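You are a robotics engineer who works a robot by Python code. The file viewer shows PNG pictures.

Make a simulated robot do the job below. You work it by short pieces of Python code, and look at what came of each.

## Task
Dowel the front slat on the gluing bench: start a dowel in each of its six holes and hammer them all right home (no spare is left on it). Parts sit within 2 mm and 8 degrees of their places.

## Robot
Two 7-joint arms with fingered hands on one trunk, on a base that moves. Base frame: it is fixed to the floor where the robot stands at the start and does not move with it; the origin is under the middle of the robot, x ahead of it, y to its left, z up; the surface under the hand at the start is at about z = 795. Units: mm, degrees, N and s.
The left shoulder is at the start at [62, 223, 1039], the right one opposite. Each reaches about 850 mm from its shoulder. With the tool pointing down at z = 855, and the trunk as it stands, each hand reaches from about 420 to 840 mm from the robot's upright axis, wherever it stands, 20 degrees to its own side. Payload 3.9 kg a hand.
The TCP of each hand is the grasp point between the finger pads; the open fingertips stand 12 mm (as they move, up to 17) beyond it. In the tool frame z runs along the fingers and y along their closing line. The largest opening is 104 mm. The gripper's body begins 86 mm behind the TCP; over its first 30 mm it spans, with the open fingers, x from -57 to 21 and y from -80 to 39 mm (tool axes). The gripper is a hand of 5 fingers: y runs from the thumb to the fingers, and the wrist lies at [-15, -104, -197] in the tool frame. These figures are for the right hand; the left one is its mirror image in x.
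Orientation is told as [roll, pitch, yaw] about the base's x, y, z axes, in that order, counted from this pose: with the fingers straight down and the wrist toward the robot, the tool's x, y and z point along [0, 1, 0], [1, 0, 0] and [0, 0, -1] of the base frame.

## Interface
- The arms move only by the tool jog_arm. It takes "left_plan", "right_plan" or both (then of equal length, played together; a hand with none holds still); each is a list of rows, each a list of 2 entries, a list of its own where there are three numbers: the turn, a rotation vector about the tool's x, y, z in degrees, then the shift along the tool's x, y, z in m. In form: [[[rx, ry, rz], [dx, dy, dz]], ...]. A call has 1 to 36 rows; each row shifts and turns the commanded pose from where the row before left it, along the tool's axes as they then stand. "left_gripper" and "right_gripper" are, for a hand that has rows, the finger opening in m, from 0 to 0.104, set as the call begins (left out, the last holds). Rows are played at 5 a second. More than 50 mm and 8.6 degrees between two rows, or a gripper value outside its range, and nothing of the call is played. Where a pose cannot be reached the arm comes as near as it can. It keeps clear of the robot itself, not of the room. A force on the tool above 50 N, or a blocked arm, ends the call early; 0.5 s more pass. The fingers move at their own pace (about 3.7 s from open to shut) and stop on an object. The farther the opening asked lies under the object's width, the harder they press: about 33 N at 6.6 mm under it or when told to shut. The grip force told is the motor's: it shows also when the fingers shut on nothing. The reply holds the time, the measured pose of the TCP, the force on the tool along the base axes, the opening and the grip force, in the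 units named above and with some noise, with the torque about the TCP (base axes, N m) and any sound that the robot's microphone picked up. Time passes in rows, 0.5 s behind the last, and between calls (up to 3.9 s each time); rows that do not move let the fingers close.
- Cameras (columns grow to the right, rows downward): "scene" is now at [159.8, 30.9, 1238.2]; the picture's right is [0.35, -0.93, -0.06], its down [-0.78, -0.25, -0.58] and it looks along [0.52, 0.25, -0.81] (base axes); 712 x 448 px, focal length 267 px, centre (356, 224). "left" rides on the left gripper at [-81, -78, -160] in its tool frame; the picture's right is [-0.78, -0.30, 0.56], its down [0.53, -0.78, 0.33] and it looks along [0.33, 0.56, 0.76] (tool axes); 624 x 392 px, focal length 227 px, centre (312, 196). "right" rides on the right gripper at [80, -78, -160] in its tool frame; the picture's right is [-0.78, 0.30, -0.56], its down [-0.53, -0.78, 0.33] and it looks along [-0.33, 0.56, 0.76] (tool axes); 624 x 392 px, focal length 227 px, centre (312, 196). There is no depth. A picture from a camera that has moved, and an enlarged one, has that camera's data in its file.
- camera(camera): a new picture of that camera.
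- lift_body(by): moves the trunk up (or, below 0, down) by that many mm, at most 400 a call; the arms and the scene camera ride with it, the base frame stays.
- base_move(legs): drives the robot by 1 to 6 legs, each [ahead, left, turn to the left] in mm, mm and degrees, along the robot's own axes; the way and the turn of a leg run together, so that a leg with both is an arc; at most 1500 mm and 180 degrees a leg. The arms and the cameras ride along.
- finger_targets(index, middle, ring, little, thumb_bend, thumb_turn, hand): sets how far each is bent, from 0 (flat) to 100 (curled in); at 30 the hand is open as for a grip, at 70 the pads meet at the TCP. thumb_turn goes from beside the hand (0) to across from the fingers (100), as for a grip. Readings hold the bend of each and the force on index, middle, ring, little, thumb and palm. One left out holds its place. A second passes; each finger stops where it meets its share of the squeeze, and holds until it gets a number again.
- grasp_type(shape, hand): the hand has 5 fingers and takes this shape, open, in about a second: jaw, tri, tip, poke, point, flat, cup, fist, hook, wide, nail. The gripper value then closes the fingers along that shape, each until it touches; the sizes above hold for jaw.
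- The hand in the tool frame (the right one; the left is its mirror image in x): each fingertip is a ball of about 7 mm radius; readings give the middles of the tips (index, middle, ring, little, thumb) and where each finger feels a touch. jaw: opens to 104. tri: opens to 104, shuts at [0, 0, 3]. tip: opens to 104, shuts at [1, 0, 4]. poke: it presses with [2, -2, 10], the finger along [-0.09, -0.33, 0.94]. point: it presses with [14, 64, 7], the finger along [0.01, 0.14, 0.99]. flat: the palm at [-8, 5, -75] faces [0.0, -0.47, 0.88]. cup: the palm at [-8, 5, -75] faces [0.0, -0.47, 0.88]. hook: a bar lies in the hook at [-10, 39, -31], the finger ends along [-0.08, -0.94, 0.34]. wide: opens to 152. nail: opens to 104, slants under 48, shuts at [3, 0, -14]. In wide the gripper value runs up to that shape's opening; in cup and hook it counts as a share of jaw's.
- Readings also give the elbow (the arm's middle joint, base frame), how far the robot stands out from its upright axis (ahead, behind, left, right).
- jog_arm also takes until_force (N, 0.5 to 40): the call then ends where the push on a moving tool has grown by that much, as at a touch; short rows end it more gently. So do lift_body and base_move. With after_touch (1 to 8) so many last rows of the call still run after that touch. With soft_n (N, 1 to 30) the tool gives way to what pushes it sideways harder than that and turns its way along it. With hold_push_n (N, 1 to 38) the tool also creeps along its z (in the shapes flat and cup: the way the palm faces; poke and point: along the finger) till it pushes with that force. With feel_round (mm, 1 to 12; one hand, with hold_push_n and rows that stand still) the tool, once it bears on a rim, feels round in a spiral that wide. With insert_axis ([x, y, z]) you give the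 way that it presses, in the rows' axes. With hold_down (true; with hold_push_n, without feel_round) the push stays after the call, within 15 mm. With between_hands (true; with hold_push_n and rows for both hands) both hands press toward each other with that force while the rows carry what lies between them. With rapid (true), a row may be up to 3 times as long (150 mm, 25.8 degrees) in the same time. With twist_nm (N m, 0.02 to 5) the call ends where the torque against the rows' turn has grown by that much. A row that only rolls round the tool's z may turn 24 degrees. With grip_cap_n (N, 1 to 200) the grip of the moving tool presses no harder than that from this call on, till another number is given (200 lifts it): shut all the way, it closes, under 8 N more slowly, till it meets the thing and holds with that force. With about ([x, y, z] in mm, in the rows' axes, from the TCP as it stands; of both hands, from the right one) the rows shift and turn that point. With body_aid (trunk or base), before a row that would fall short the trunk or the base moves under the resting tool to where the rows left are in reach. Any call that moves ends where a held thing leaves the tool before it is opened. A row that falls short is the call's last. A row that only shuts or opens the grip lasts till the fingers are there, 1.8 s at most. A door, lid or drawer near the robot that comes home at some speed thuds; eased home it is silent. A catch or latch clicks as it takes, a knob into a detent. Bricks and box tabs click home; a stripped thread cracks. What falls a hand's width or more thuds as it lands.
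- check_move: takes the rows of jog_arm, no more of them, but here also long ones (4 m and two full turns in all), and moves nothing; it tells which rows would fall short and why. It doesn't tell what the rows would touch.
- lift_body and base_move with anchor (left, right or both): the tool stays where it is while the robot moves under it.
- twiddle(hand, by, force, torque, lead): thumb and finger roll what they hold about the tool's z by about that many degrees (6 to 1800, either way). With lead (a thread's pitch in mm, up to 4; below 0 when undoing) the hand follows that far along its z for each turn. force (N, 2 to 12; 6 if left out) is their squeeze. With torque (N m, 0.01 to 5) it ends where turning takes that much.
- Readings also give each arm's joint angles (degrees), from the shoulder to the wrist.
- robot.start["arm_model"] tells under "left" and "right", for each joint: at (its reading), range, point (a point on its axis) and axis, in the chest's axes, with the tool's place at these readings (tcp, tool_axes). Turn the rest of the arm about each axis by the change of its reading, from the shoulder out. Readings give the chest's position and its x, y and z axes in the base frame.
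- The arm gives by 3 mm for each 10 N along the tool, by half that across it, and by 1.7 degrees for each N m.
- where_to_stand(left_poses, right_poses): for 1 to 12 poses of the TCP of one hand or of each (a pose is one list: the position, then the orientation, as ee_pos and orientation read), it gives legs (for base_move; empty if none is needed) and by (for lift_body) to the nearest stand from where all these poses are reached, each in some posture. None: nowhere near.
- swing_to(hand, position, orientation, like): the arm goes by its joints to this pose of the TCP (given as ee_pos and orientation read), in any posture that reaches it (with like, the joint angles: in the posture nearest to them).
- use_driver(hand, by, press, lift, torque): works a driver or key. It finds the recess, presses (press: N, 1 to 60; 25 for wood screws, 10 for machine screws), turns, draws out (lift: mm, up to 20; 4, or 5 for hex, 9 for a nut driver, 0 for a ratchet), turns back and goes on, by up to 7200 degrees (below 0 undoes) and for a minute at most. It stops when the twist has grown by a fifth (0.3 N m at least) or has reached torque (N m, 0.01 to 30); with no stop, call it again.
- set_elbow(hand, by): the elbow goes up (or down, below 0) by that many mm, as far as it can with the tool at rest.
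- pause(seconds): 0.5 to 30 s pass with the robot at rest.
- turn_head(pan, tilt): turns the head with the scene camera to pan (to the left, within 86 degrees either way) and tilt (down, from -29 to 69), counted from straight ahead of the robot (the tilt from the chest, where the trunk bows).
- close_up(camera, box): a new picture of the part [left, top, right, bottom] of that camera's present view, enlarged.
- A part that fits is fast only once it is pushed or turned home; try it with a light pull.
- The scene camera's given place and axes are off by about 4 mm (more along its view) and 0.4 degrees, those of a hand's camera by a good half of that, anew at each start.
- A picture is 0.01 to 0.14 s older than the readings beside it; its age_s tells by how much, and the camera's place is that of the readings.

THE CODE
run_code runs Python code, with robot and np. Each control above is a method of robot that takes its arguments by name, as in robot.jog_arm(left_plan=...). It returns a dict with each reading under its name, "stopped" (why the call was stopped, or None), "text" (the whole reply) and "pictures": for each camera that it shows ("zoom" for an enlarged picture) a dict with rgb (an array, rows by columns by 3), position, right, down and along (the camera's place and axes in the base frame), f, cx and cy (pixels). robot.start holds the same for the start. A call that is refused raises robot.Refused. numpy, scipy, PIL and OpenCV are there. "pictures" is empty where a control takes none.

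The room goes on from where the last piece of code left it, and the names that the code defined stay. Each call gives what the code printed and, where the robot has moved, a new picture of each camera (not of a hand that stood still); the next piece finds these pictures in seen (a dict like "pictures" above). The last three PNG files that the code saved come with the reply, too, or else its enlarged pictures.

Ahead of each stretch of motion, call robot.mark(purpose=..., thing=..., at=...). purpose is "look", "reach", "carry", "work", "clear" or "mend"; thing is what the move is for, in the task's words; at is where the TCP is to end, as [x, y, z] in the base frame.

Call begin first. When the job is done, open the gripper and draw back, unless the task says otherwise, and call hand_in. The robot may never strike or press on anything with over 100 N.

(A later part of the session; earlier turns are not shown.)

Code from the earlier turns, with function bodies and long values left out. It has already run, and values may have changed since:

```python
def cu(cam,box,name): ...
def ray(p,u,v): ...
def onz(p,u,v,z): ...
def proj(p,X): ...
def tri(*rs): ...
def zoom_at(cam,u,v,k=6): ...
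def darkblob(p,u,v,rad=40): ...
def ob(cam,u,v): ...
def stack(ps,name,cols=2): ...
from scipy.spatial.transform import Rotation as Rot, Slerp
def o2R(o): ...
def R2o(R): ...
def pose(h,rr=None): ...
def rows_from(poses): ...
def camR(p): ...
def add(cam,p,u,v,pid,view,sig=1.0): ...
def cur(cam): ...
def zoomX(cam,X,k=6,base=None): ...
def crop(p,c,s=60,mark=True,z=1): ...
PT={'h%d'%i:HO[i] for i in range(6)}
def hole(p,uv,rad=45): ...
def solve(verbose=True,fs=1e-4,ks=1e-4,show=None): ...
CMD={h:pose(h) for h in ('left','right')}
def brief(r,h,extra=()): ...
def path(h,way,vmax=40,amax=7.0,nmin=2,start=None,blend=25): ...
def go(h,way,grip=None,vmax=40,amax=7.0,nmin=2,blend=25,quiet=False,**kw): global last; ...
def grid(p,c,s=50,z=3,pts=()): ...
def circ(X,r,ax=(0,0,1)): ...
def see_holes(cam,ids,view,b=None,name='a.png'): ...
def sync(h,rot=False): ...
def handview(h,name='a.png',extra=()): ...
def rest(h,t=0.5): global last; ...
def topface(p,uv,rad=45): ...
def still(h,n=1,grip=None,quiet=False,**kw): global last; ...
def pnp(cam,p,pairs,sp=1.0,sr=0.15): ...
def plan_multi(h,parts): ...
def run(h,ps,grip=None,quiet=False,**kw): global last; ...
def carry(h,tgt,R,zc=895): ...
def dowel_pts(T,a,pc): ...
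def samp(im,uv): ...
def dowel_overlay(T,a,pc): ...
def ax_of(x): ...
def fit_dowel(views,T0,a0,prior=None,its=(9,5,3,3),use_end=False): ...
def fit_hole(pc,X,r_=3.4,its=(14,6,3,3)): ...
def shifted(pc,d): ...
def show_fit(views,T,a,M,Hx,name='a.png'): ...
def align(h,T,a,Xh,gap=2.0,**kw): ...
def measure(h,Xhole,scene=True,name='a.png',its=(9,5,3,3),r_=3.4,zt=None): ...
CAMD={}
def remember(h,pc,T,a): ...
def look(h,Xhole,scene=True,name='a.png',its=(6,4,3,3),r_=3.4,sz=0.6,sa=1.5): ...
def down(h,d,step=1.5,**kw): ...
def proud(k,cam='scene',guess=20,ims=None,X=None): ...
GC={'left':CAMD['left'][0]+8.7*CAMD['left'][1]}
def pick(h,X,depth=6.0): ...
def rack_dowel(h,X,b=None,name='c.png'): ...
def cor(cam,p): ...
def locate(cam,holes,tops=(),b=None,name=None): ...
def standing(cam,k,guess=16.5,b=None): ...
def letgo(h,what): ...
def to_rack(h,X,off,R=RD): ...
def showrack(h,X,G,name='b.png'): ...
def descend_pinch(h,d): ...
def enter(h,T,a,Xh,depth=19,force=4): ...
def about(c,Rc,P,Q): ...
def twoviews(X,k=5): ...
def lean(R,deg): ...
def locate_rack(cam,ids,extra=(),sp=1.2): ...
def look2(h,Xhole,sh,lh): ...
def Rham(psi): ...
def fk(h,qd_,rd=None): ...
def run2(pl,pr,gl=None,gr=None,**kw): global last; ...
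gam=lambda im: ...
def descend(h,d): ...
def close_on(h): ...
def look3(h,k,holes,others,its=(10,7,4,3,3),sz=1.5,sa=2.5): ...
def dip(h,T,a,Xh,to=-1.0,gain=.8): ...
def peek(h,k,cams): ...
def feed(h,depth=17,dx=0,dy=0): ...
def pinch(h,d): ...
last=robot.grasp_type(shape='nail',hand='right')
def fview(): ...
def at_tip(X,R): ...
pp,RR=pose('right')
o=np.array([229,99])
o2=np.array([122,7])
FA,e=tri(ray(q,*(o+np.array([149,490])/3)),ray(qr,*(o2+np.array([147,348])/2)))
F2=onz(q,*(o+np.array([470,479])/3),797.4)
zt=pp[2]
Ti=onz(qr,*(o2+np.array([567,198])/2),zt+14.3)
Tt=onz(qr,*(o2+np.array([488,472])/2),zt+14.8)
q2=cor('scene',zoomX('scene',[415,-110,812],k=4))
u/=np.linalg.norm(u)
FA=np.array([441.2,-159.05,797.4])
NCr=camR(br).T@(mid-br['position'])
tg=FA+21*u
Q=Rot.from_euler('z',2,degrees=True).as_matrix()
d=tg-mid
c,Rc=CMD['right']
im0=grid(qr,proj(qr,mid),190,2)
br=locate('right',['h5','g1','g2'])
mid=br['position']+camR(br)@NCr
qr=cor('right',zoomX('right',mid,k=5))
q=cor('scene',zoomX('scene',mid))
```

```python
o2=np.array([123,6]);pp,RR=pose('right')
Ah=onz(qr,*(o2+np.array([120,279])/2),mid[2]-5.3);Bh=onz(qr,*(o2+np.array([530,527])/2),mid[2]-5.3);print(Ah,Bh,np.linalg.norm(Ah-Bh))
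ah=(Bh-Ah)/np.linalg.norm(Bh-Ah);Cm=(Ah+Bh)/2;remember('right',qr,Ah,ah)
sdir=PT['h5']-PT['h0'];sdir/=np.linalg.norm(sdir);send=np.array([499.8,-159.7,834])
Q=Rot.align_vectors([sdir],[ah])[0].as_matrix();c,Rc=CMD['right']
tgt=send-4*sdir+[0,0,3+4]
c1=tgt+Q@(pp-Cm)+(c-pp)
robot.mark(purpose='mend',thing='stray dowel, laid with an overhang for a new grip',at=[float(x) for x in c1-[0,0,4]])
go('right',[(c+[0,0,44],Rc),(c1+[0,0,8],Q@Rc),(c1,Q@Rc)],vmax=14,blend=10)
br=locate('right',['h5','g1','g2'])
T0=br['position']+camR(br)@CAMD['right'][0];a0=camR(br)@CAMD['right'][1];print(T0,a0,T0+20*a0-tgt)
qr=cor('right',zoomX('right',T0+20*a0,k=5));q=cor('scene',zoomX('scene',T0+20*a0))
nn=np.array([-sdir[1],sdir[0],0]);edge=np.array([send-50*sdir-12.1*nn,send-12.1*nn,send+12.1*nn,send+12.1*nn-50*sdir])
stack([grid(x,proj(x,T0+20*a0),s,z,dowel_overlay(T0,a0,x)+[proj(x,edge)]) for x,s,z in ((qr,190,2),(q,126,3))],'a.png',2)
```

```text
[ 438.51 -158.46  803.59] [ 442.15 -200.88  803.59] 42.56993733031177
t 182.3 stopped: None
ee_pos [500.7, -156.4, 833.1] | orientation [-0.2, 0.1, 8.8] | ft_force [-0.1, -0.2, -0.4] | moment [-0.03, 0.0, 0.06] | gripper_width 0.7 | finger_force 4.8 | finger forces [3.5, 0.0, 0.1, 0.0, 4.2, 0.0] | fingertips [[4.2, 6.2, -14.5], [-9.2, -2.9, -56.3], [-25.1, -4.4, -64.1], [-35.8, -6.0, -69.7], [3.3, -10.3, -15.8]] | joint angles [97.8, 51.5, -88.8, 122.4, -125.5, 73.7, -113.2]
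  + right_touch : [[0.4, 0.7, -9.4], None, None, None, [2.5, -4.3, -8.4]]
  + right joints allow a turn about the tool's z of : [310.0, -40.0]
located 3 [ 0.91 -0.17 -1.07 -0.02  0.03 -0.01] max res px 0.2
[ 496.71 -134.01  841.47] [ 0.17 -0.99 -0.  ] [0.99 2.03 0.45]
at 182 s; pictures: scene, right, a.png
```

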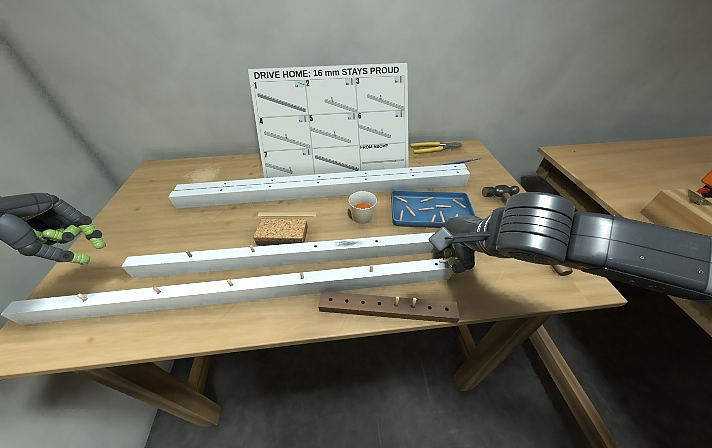

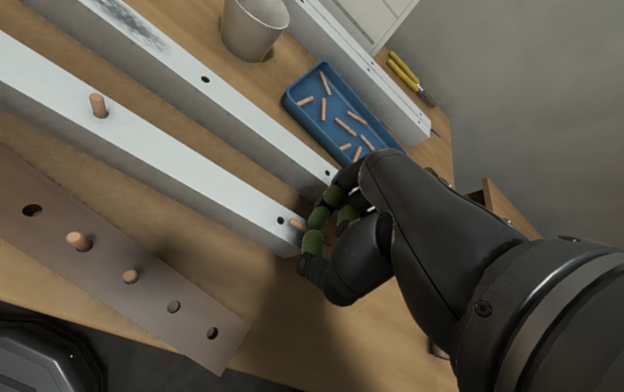

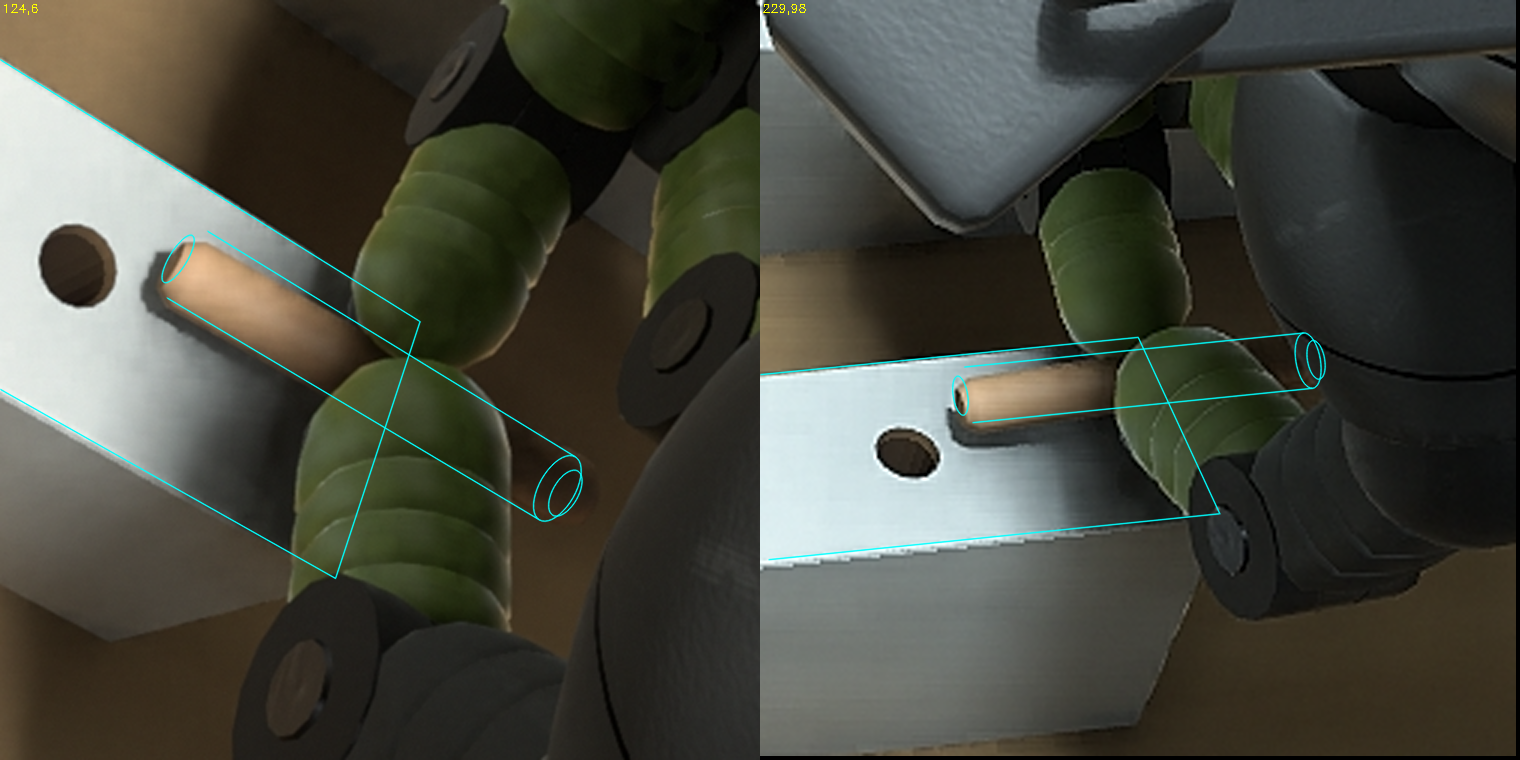

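```python
c,Rc=CMD['right']
run('right',[(c,Rc)]+[(c+[-.6,-1.7,-z],Rc) for z in (1.2,2.4,3.5,4.5)],until_force=2.5)
def dview(X):
    qr=cor('right',zoomX('right',X,k=5));q=cor('scene',zoomX('scene',X))
    return qr,q,[grid(x,proj(x,X),s,z,[proj(x,edge)]) for x,s,z in ((qr,190,2),(q,126,3))]
br=locate('right',['h5','g1','g2']);T0=br['position']+camR(br)@CAMD['right'][0];print(T0)
qr,q,ims=dview(tgt);stack(ims,'a.png',2)
```

```text
t 183.5 stopped: None
ee_pos [500.3, -158.0, 829.0] | orientation [-0.1, 0.1, 8.8] | ft_force [-0.6, 0.2, 1.3] | moment [0.01, -0.01, 0.01] | gripper_width 0.7 | finger_force 5.2 | finger forces [4.0, 0.0, 0.0, 0.0, 5.4, 0.0] | fingertips [[4.2, 6.2, -14.5], [-9.2, -2.9, -56.3], [-25.1, -4.4, -64.1], [-35.8, -6.0, -69.7], [3.3, -10.3, -15.8]] | joint angles [97.4, 51.8, -89.0, 122.3, -126.0, 73.2, -113.3]
  + right_touch : [[0.8, 1.2, -8.7], None, None, None, [1.9, -4.7, -10.0]]
  + right joints allow a turn about the tool's z of : [310.0, -40.0]
located 3 [-1.01 -0.05  0.42 -0.01  0.06  0.01] max res px 0.6
[ 496.54 -136.1   837.78]
at 184 s; pictures: scene, right, a.png
```

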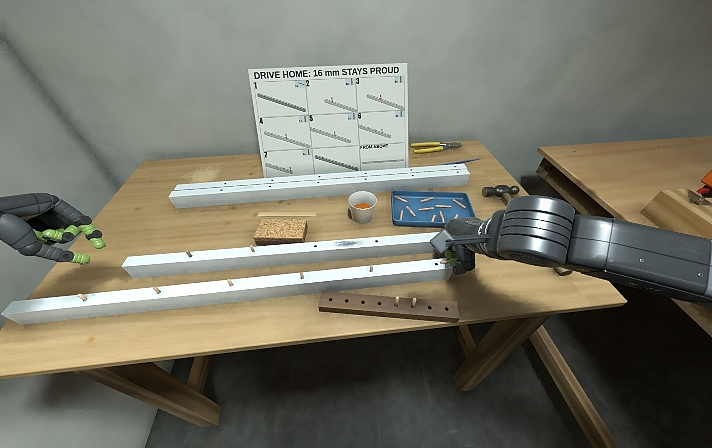

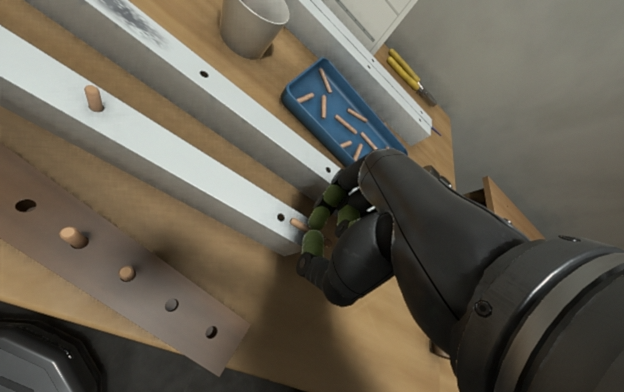

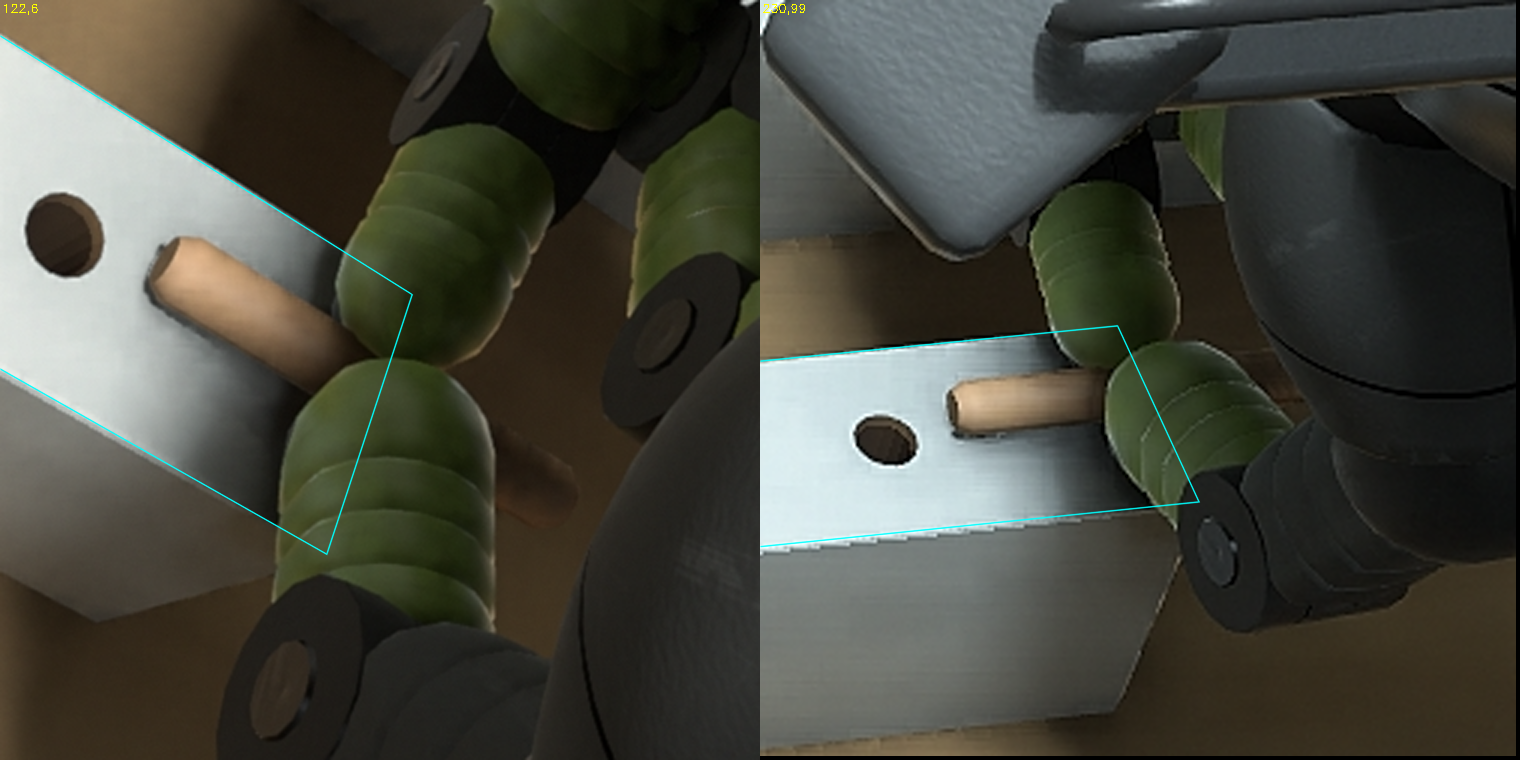

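```python
still('right',1,grip=12)
qr,q,ims=dview(tgt);stack(ims,'a.png',2)
rest('right',1.0)
qr,q,ims=dview(tgt);stack(ims,'b.png',2)
```

```text
t 185.1 stopped: None
ee_pos [500.4, -157.9, 828.8] | orientation [-0.2, 0.1, 8.8] | ft_force [0.6, 0.2, -0.2] | moment [-0.02, 0.03, 0.0] | gripper_width 12.8 | finger_force 0.0 | finger forces [0.0, 0.0, 0.0, 0.1, 0.0, 0.1] | fingertips [[3.3, 14.9, -14.3], [-8.2, -3.8, -47.6], [-25.0, -6.4, -58.1], [-36.8, -7.6, -61.9], [2.7, -14.5, -15.0]] | joint angles [97.4, 51.8, -89.0, 122.3, -126.0, 73.3, -113.3]
  + left_mean force : [0.18, 0.17, 0.05]
  + right_mean force : [0.15, -0.08, -0.01]
  + right joints allow a turn about the tool's z of : [310.0, -40.0]
t 186.1 stopped: None
ee_pos [500.4, -157.9, 828.8] | orientation [-0.2, 0.1, 8.8] | ft_force [-0.1, 0.6, 0.3] | moment [0.0, -0.04, 0.0] | gripper_width 12.9 | finger_force 0.0 | finger forces [0.1, 0.0, 0.0, 0.1, 0.0, 0.1] | fingertips [[3.3, 14.9, -14.3], [-8.2, -3.8, -47.6], [-24.9, -7.0, -55.1], [-35.9, -7.9, -62.1], [2.7, -14.5, -15.0]] | joint angles [97.4, 51.8, -89.0, 122.3, -126.0, 73.3, -113.3]
  + left_mean force : [0.27, -0.13, -0.02]
  + right_mean force : [-0.13, -0.21, 0.04]
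at 186 s; pictures: scene, right, a.png, b.png
```

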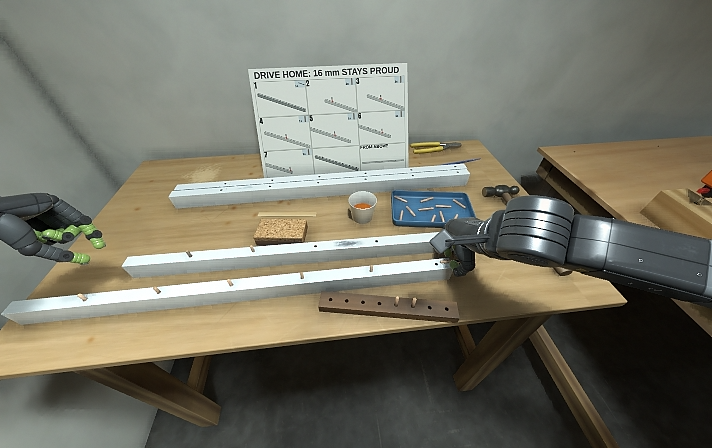

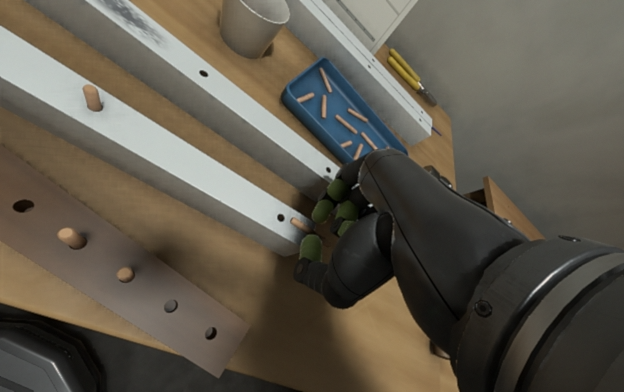

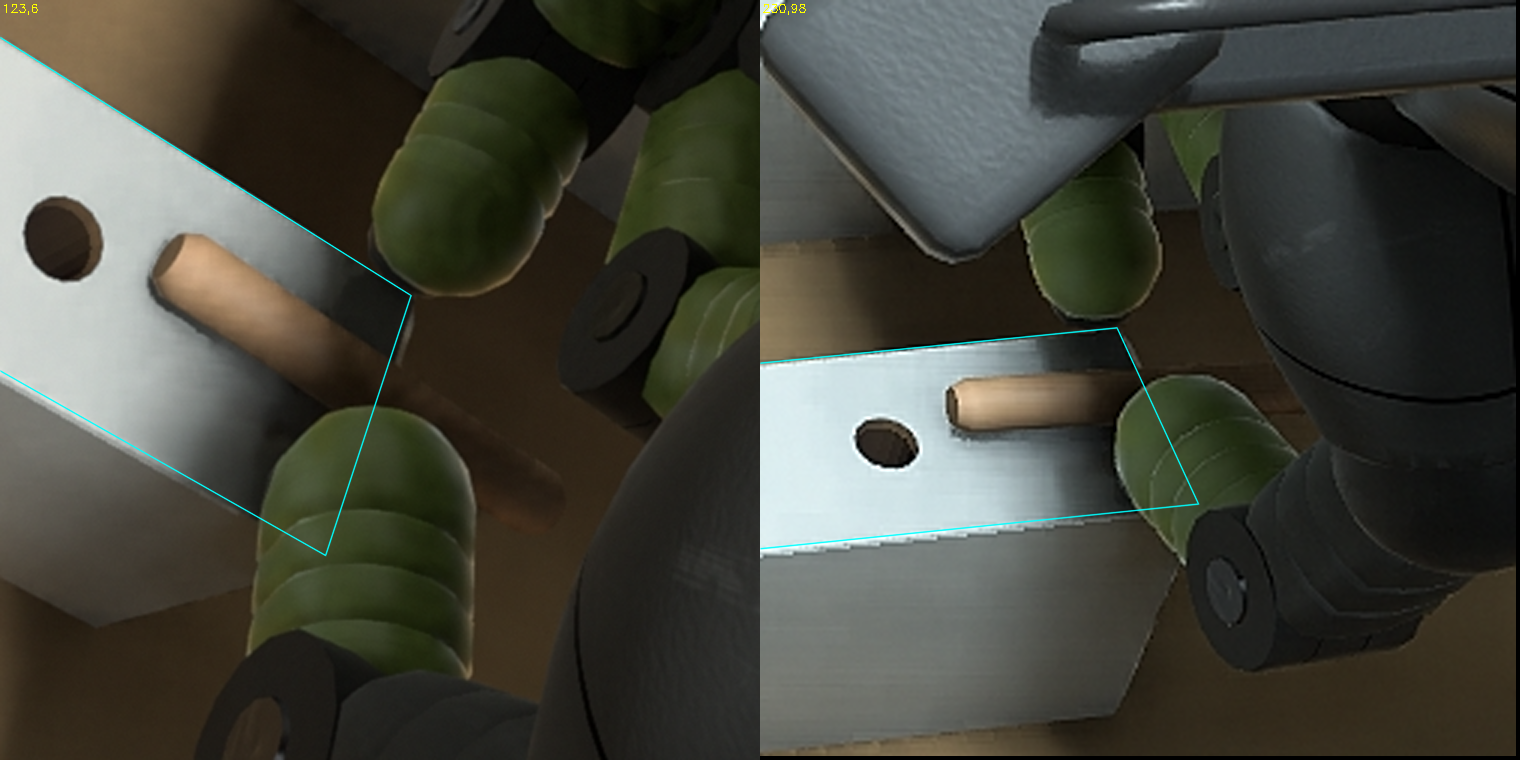

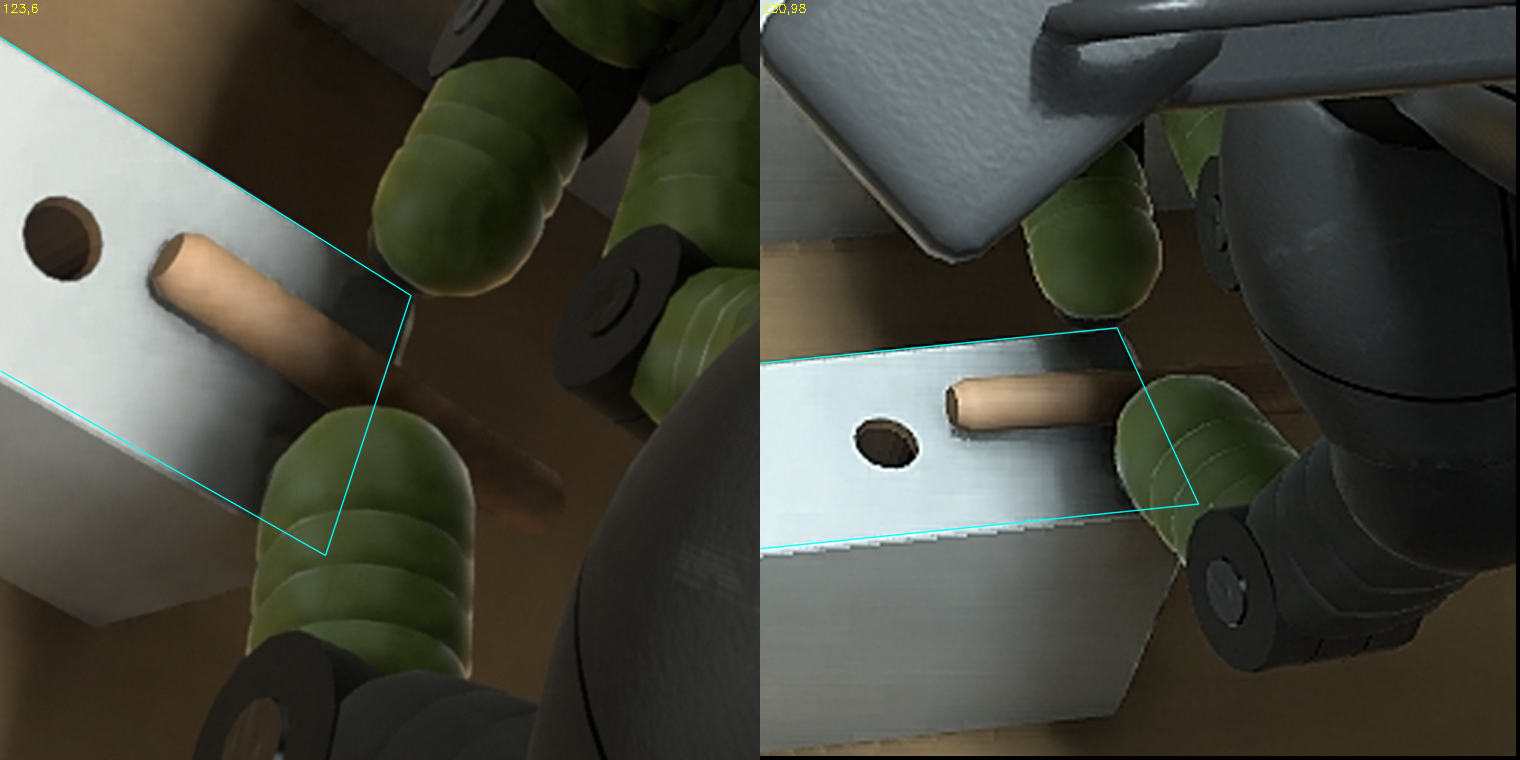

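```python
o=np.array([230,98]);o2=np.array([123,6])
FL,e=tri(ray(q,*(o+np.array([192,406])/3)),ray(qr,*(o2+np.array([168,256])/2)));print(FL,e)
FL=onz(qr,*(o2+np.array([168,256])/2),837);F2=onz(qr,*(o2+np.array([530,494])/2),837);u=(F2-FL)/np.linalg.norm(F2-FL);FR=FL+40*u;print(FL,u,FR)
yawg=np.degrees(np.arctan2(u[0],-u[1]));Rg=o2R([60,0,yawg])
PG=FR-6.3*u;tcp=PG-Rg@np.array([1.0,-.3,3.5])
c,Rc=CMD['right'];off=c-pose('right')[0];tcp=tcp+off
w1=[(c+[0,0,20],Rc),(c+[2,-18,38],o2R([18,0,8]))]
w2=[(tcp+12*u+[0,0,22],Rg)]
ps=plan_multi('right',[(w1,dict(vmax=16,amax=5,blend=10)),(w2,dict(vmax=8,amax=4)),([(tcp,Rg)],dict(vmax=20))])+[(tcp+[0,0,40],Rg),(PT['h5']+[0,0,50],o2R([-30,0,yawg])),(PT['h5']+[0,0,18],o2R([-30,0,yawg]))]
ck=robot.check_move(right_plan=rows_from(ps))['text'];print(len(ps),ck);assert ck.startswith('every')
robot.mark(purpose='mend',thing='stray dowel, gripped anew by its end',at=[float(x) for x in tcp])
go('right',w1,vmax=16,amax=5,blend=10,quiet=True);assert max(last['right_finger forces'])<.6
last=robot.grasp_type(shape='tip',hand='right')
go('right',w2,grip=15,vmax=8,amax=3.6)
br=locate('right',['h5','g0','g1','g2']);locate('scene',['h5','g0','g1','g2'])
G=br['position']+camR(br)@GC['right'];print(G,PG-G)
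X=(G+PG)/2;qr=cor('right',zoomX('right',X,k=5));q=cor('scene',zoomX('scene',X))
stack([grid(x,proj(x,X),s,z,dowel_overlay(FR,-u,x)+[proj(x,edge),proj(x,G)]) for x,s,z in ((qr,190,2),(q,126,3))],'a.png',2)
```

```text
[ 498.06 -136.75  836.34] [np.float64(0.1), np.float64(0.1)]
[ 497.66 -136.67  837.  ] [ 0.13 -0.99  0.  ] [ 502.86 -176.33  837.  ]
26 every row is in reach
right fingertips at the last pose, as now bent (base frame): [[507.0, -119.0, 861.0], [489.0, -114.0, 896.0], [487.0, -125.0, 910.0], [487.0, -131.0, 922.0], [479.0, -122.0, 862.0]]
t 191.8 stopped: None
ee_pos [504.8, -186.8, 860.5] | orientation [60.2, -0.2, 7.7] | ft_force [-0.6, 0.3, 0.2] | moment [0.0, -0.01, -0.02] | gripper_width 11.3 | finger_force 0.1 | finger forces [0.0, 0.1, 0.0, 0.1, 0.0, 0.0] | fingertips [[-0.1, 14.8, 3.8], [-8.2, -3.4, -47.6], [-24.9, -7.0, -55.1], [-35.9, -7.9, -62.1], [-0.2, -15.2, 3.2]] | joint angles [70.8, 72.7, -71.7, 107.6, -50.8, 26.8, -165.7]
  + right joints allow a turn about the tool's z of : [360.0, 0.0]
located 4 [ 0.77 -1.12  0.43  0.01  0.12 -0.05] max res px 0.7
located 4 [-0.07  0.02  0.12  0.   -0.01 -0.03] max res px 0.1
[ 507.4  -185.98  858.47] [ -5.36  15.9  -21.47]
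at 192 s; pictures: scene, right, a.png
```

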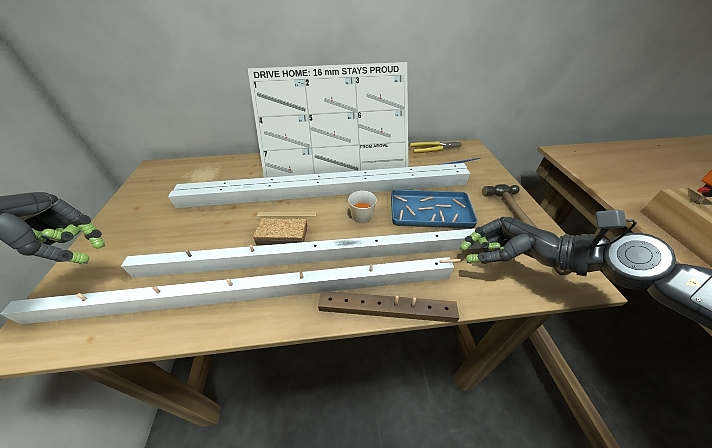

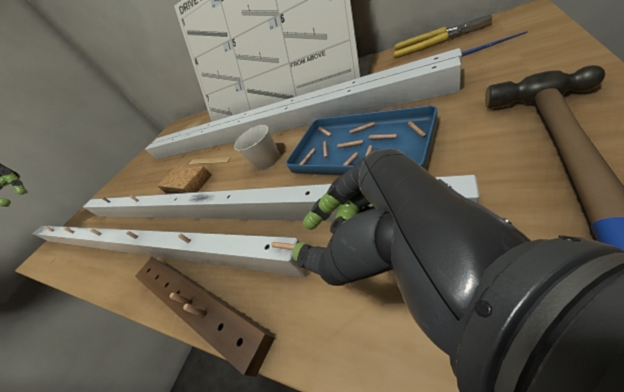

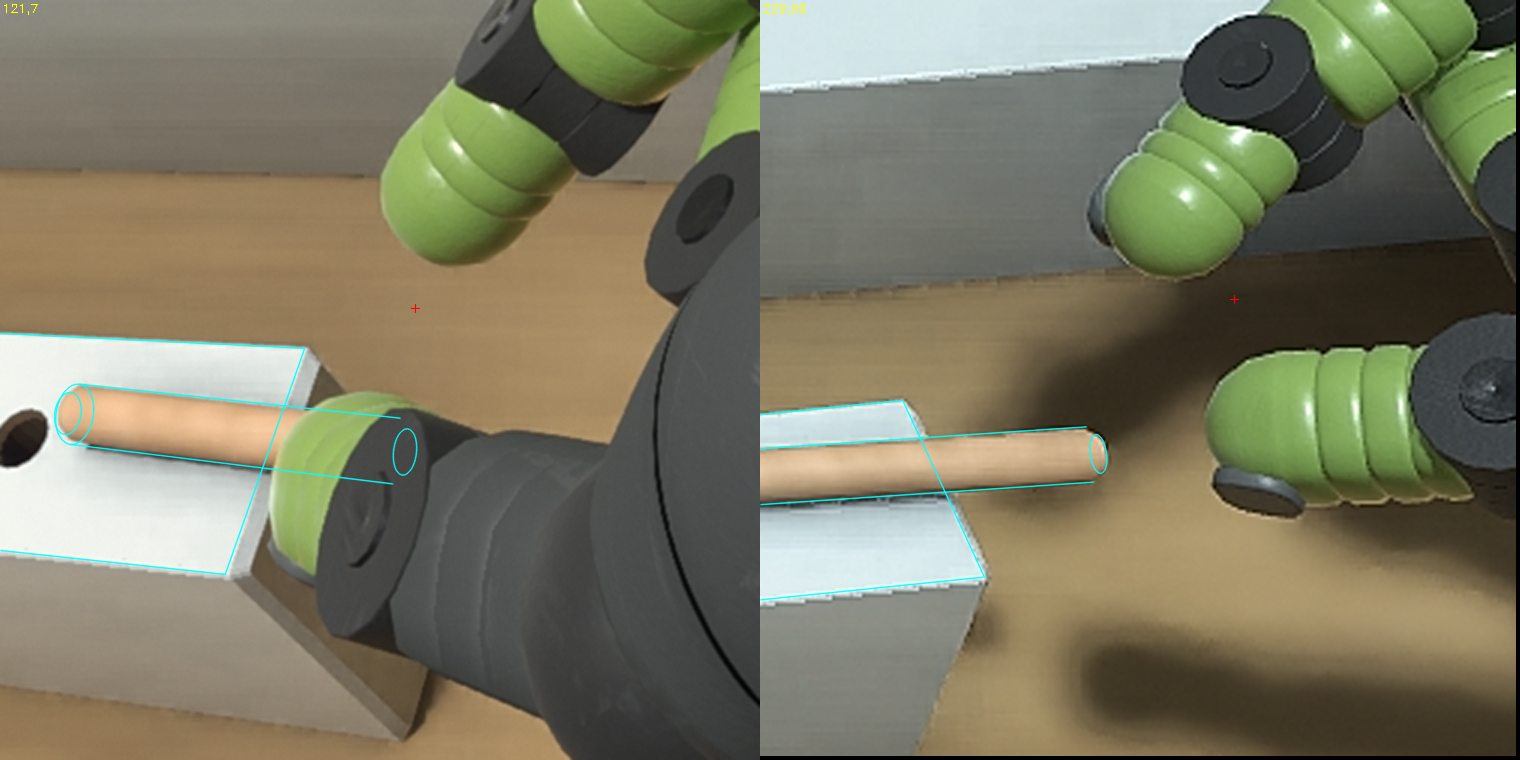

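```python
o=np.array([229,98]);o2=np.array([121,7])
Xi,e1=tri(ray(q,*(o+np.array([415,213])/3)),ray(qr,*(o2+np.array([447,197])/2)))
Xt,e2=tri(ray(q,*(o+np.array([525,425])/3)),ray(qr,*(o2+np.array([350,478])/2)));print(Xi,e1,Xt,e2,(Xi+Xt)/2-G)
pp,RR=pose('right');G2=G+RR@[0.1,-1.0,1.2];print(G2-(Xi+Xt)/2)
c,Rc=CMD['right'];d=PG-G2
ps=path('right',[(c+d+8*u+[0,0,3],Rc),(c+d,Rc)],vmax=7,blend=5)
ck=robot.check_move(right_plan=rows_from(ps))['text'];print(ck);assert ck.startswith('every')
run('right',ps,until_force=3)
br=locate('right',['h5','g0','g1','g2']);G=br['position']+camR(br)@GC['right'];G2=G+RR@[0.1,-1.0,1.2];print(PG-G2)
X=PG;qr=cor('right',zoomX('right',X,k=5));q=cor('scene',zoomX('scene',X))
stack([grid(x,proj(x,X),s,z,dowel_overlay(FR,-u,x)+[proj(x,np.array([G2-15*RR[:,1],G2+15*RR[:,1]]))]) for x,s,z in ((qr,190,2),(q,126,3))],'a.png',2)
```

```text
[ 519.3  -182.79  857.78] [np.float64(0.4), np.float64(0.4)] [ 491.46 -187.4   857.82] [np.float64(0.4), np.float64(0.4)] [-2.02  0.89 -0.67]
[0.89 0.06 0.15]
every row is in reach
right fingertips at the last pose, as now bent (base frame): [[515.0, -165.0, 837.0], [503.0, -216.0, 854.0], [502.0, -231.0, 844.0], [503.0, -243.0, 838.0], [486.0, -170.0, 837.0]]
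t 193.6 stopped: None
ee_pos [501.6, -171.5, 837.9] | orientation [60.2, -0.2, 7.7] | ft_force [0.5, -0.1, 0.4] | moment [-0.01, 0.02, -0.01] | gripper_width 11.3 | finger_force 0.0 | finger forces [0.0, 0.0, 0.1, 0.1, 0.0, 0.1] | fingertips [[-0.1, 14.8, 3.8], [-8.2, -3.4, -47.6], [-24.9, -7.0, -55.1], [-35.9, -7.9, -62.1], [-0.2, -15.2, 3.2]] | joint angles [70.7, 71.0, -75.9, 108.4, -51.5, 22.4, -166.8]
  + right joints allow a turn about the tool's z of : [0.0, 0.0]
located 4 [ 0.61 -1.51 -0.44  0.01  0.13  0.06] max res px 0.5
[ 0.81 -0.8   0.09]
at 194 s; pictures: scene, right, a.png
```

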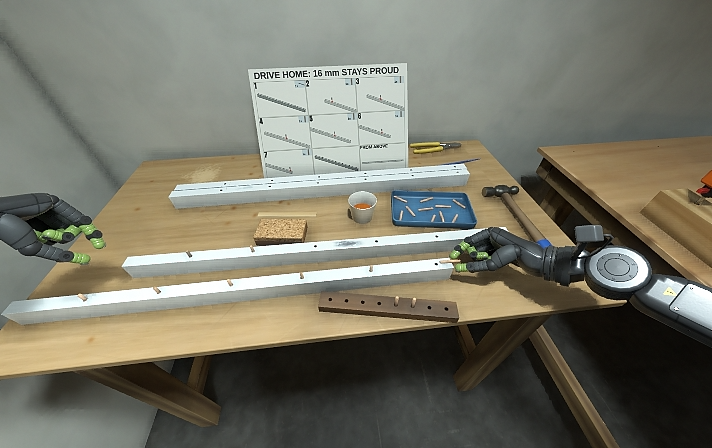

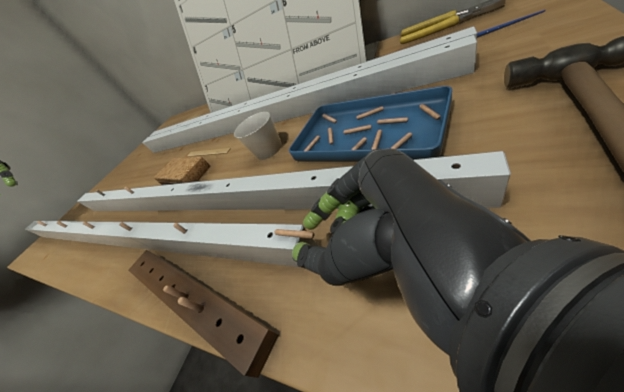

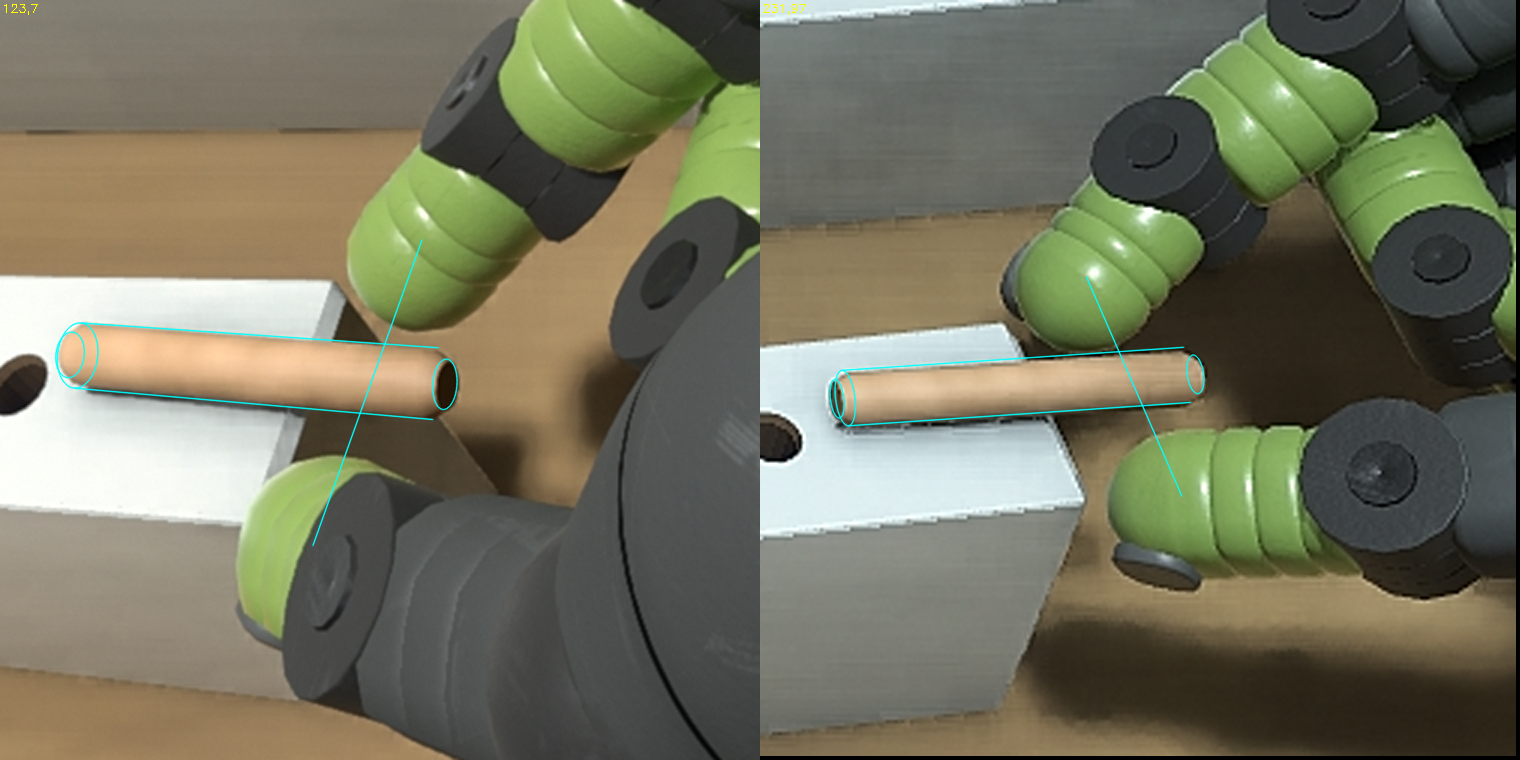

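```python
close_on('right')
X=PG;qr=cor('right',zoomX('right',X,k=5));q=cor('scene',zoomX('scene',X))
stack([grid(x,proj(x,X),s,z,dowel_overlay(FR,-u,x)) for x,s,z in ((qr,190,2),(q,126,3))],'a.png',2)
```

```text
t 194.6 stopped: None
ee_pos [502.0, -171.7, 838.0] | orientation [60.0, -0.1, 7.6] | ft_force [0.7, 0.2, 1.0] | moment [0.0, -0.03, 0.03] | gripper_width 0.8 | finger_force 7.6 | finger forces [7.1, 0.0, 0.1, 0.0, 6.8, 0.1] | fingertips [[1.1, 8.6, 5.1], [-9.3, -4.6, -51.1], [-26.0, -6.8, -57.7], [-36.2, -7.9, -64.3], [0.0, -10.2, 3.2]] | joint angles [70.8, 71.1, -75.9, 108.4, -51.5, 22.4, -166.8]
  + left_mean force : [0.09, 0.07, -0.11]
  + right_mean force : [0.33, -0.25, 0.46]
  + right_touch : [[2.9, 9.9, 12.2], None, None, None, [1.4, -11.6, 12.1]]
  + right joints allow a turn about the tool's z of : [0.0, 0.0]
Traceback (most recent call last):
  File "code98", line 2, in <module>
    close_on('right')
    ~~~~~~~~^^^^^^^^^
  File "code71", line 5, in close_on
    t=last[h+'_touch'];assert 3.5<t[0][1]-t[4][1]<8
                              ^^^^^^^^^^^^^^^^^^^^^
AssertionError
at 195 s; pictures: scene, right
```

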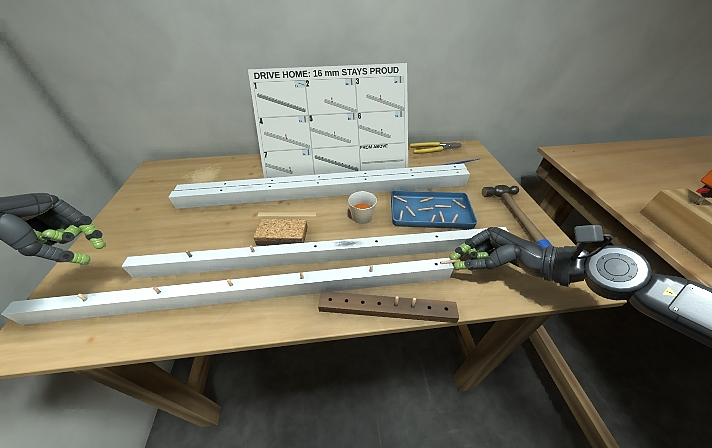

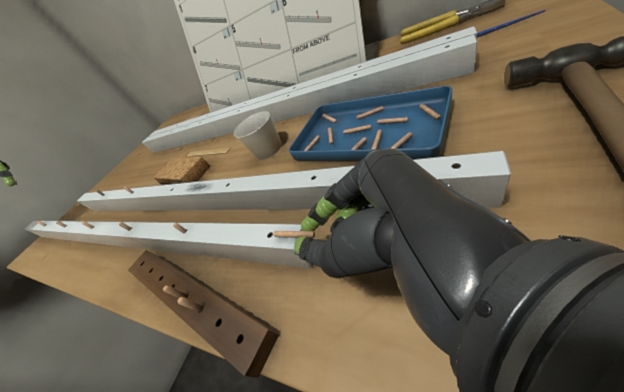

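```python
X=PG;qr=cor('right',zoomX('right',X,k=5));q=cor('scene',zoomX('scene',X))
stack([grid(x,proj(x,X),s,z,dowel_overlay(FR,-u,x)) for x,s,z in ((qr,190,2),(q,126,3))],'a.png',2)
```

```text
at 195 s; pictures: a.png
```

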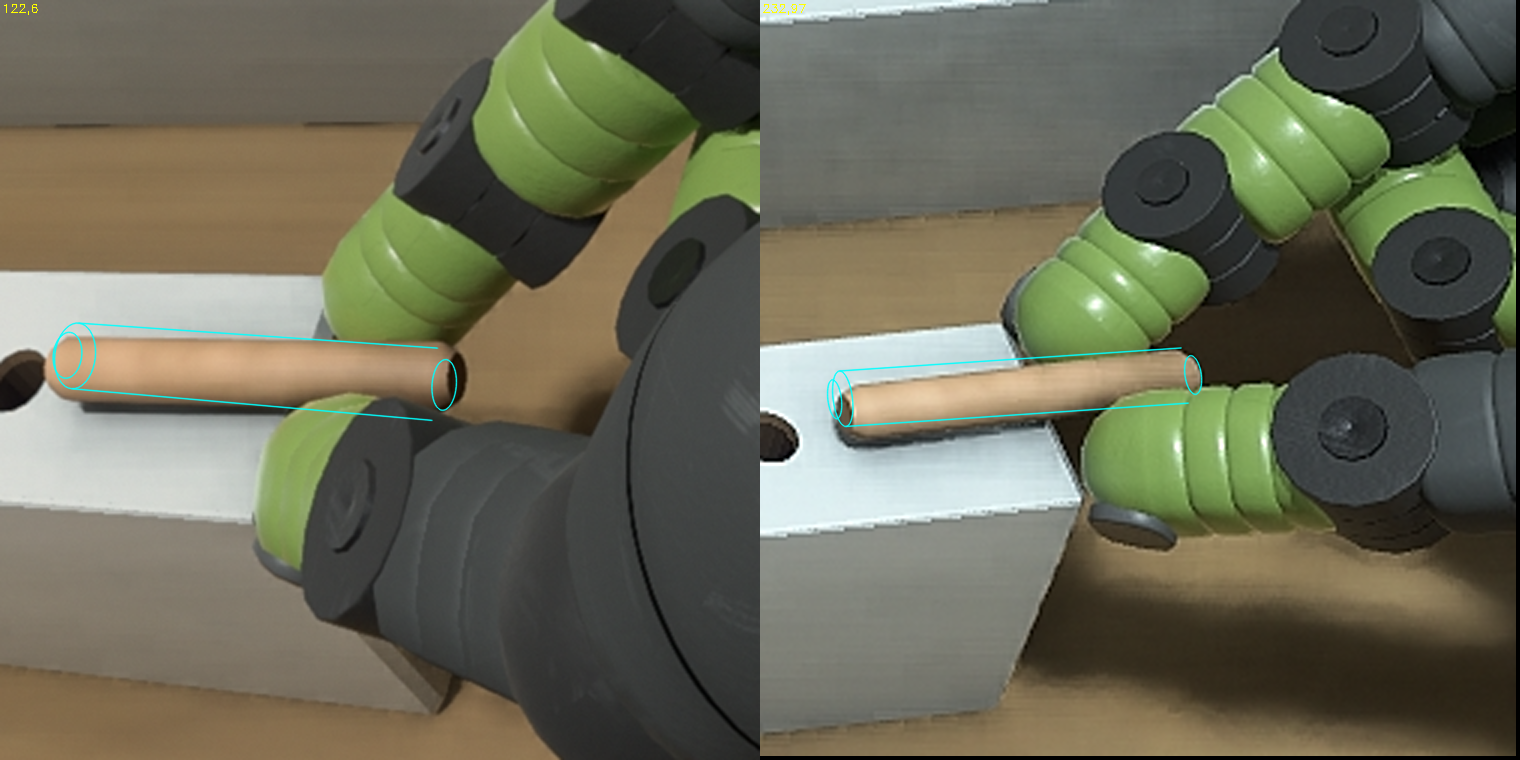

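```python
c,Rc=CMD['right']
run('right',[(c,Rc)]+[(c+[0,0,z]+min(z,1.5)*.3*u,Rc) for z in (.7,1.4,2.1,2.8,3.5,4.5)])
X=PG;qr=cor('right',zoomX('right',X,k=5));q=cor('scene',zoomX('scene',X))
stack([grid(x,proj(x,X),s,z) for x,s,z in ((qr,190,2),(q,126,3))],'a.png',2)
```

```text
t 196.2 stopped: None
ee_pos [501.3, -171.6, 842.8] | orientation [60.0, 0.0, 7.6] | ft_force [0.2, 1.2, -2.2] | moment [-0.03, -0.01, 0.0] | gripper_width 0.3 | finger_force 7.8 | finger forces [6.9, 0.0, 0.0, 0.0, 6.8, 0.0] | fingertips [[1.1, 8.6, 5.1], [-9.0, -1.7, -58.4], [-25.6, -4.7, -66.3], [-36.3, -6.1, -71.4], [0.0, -10.2, 3.2]] | joint angles [71.3, 71.4, -75.9, 108.7, -52.0, 22.7, -165.9]
  + right_touch : [[2.0, 11.0, 12.1], None, None, None, [1.0, -12.9, 12.6]]
  + right joints allow a turn about the tool's z of : [0.0, 0.0]
at 196 s; pictures: scene, right, a.png
```

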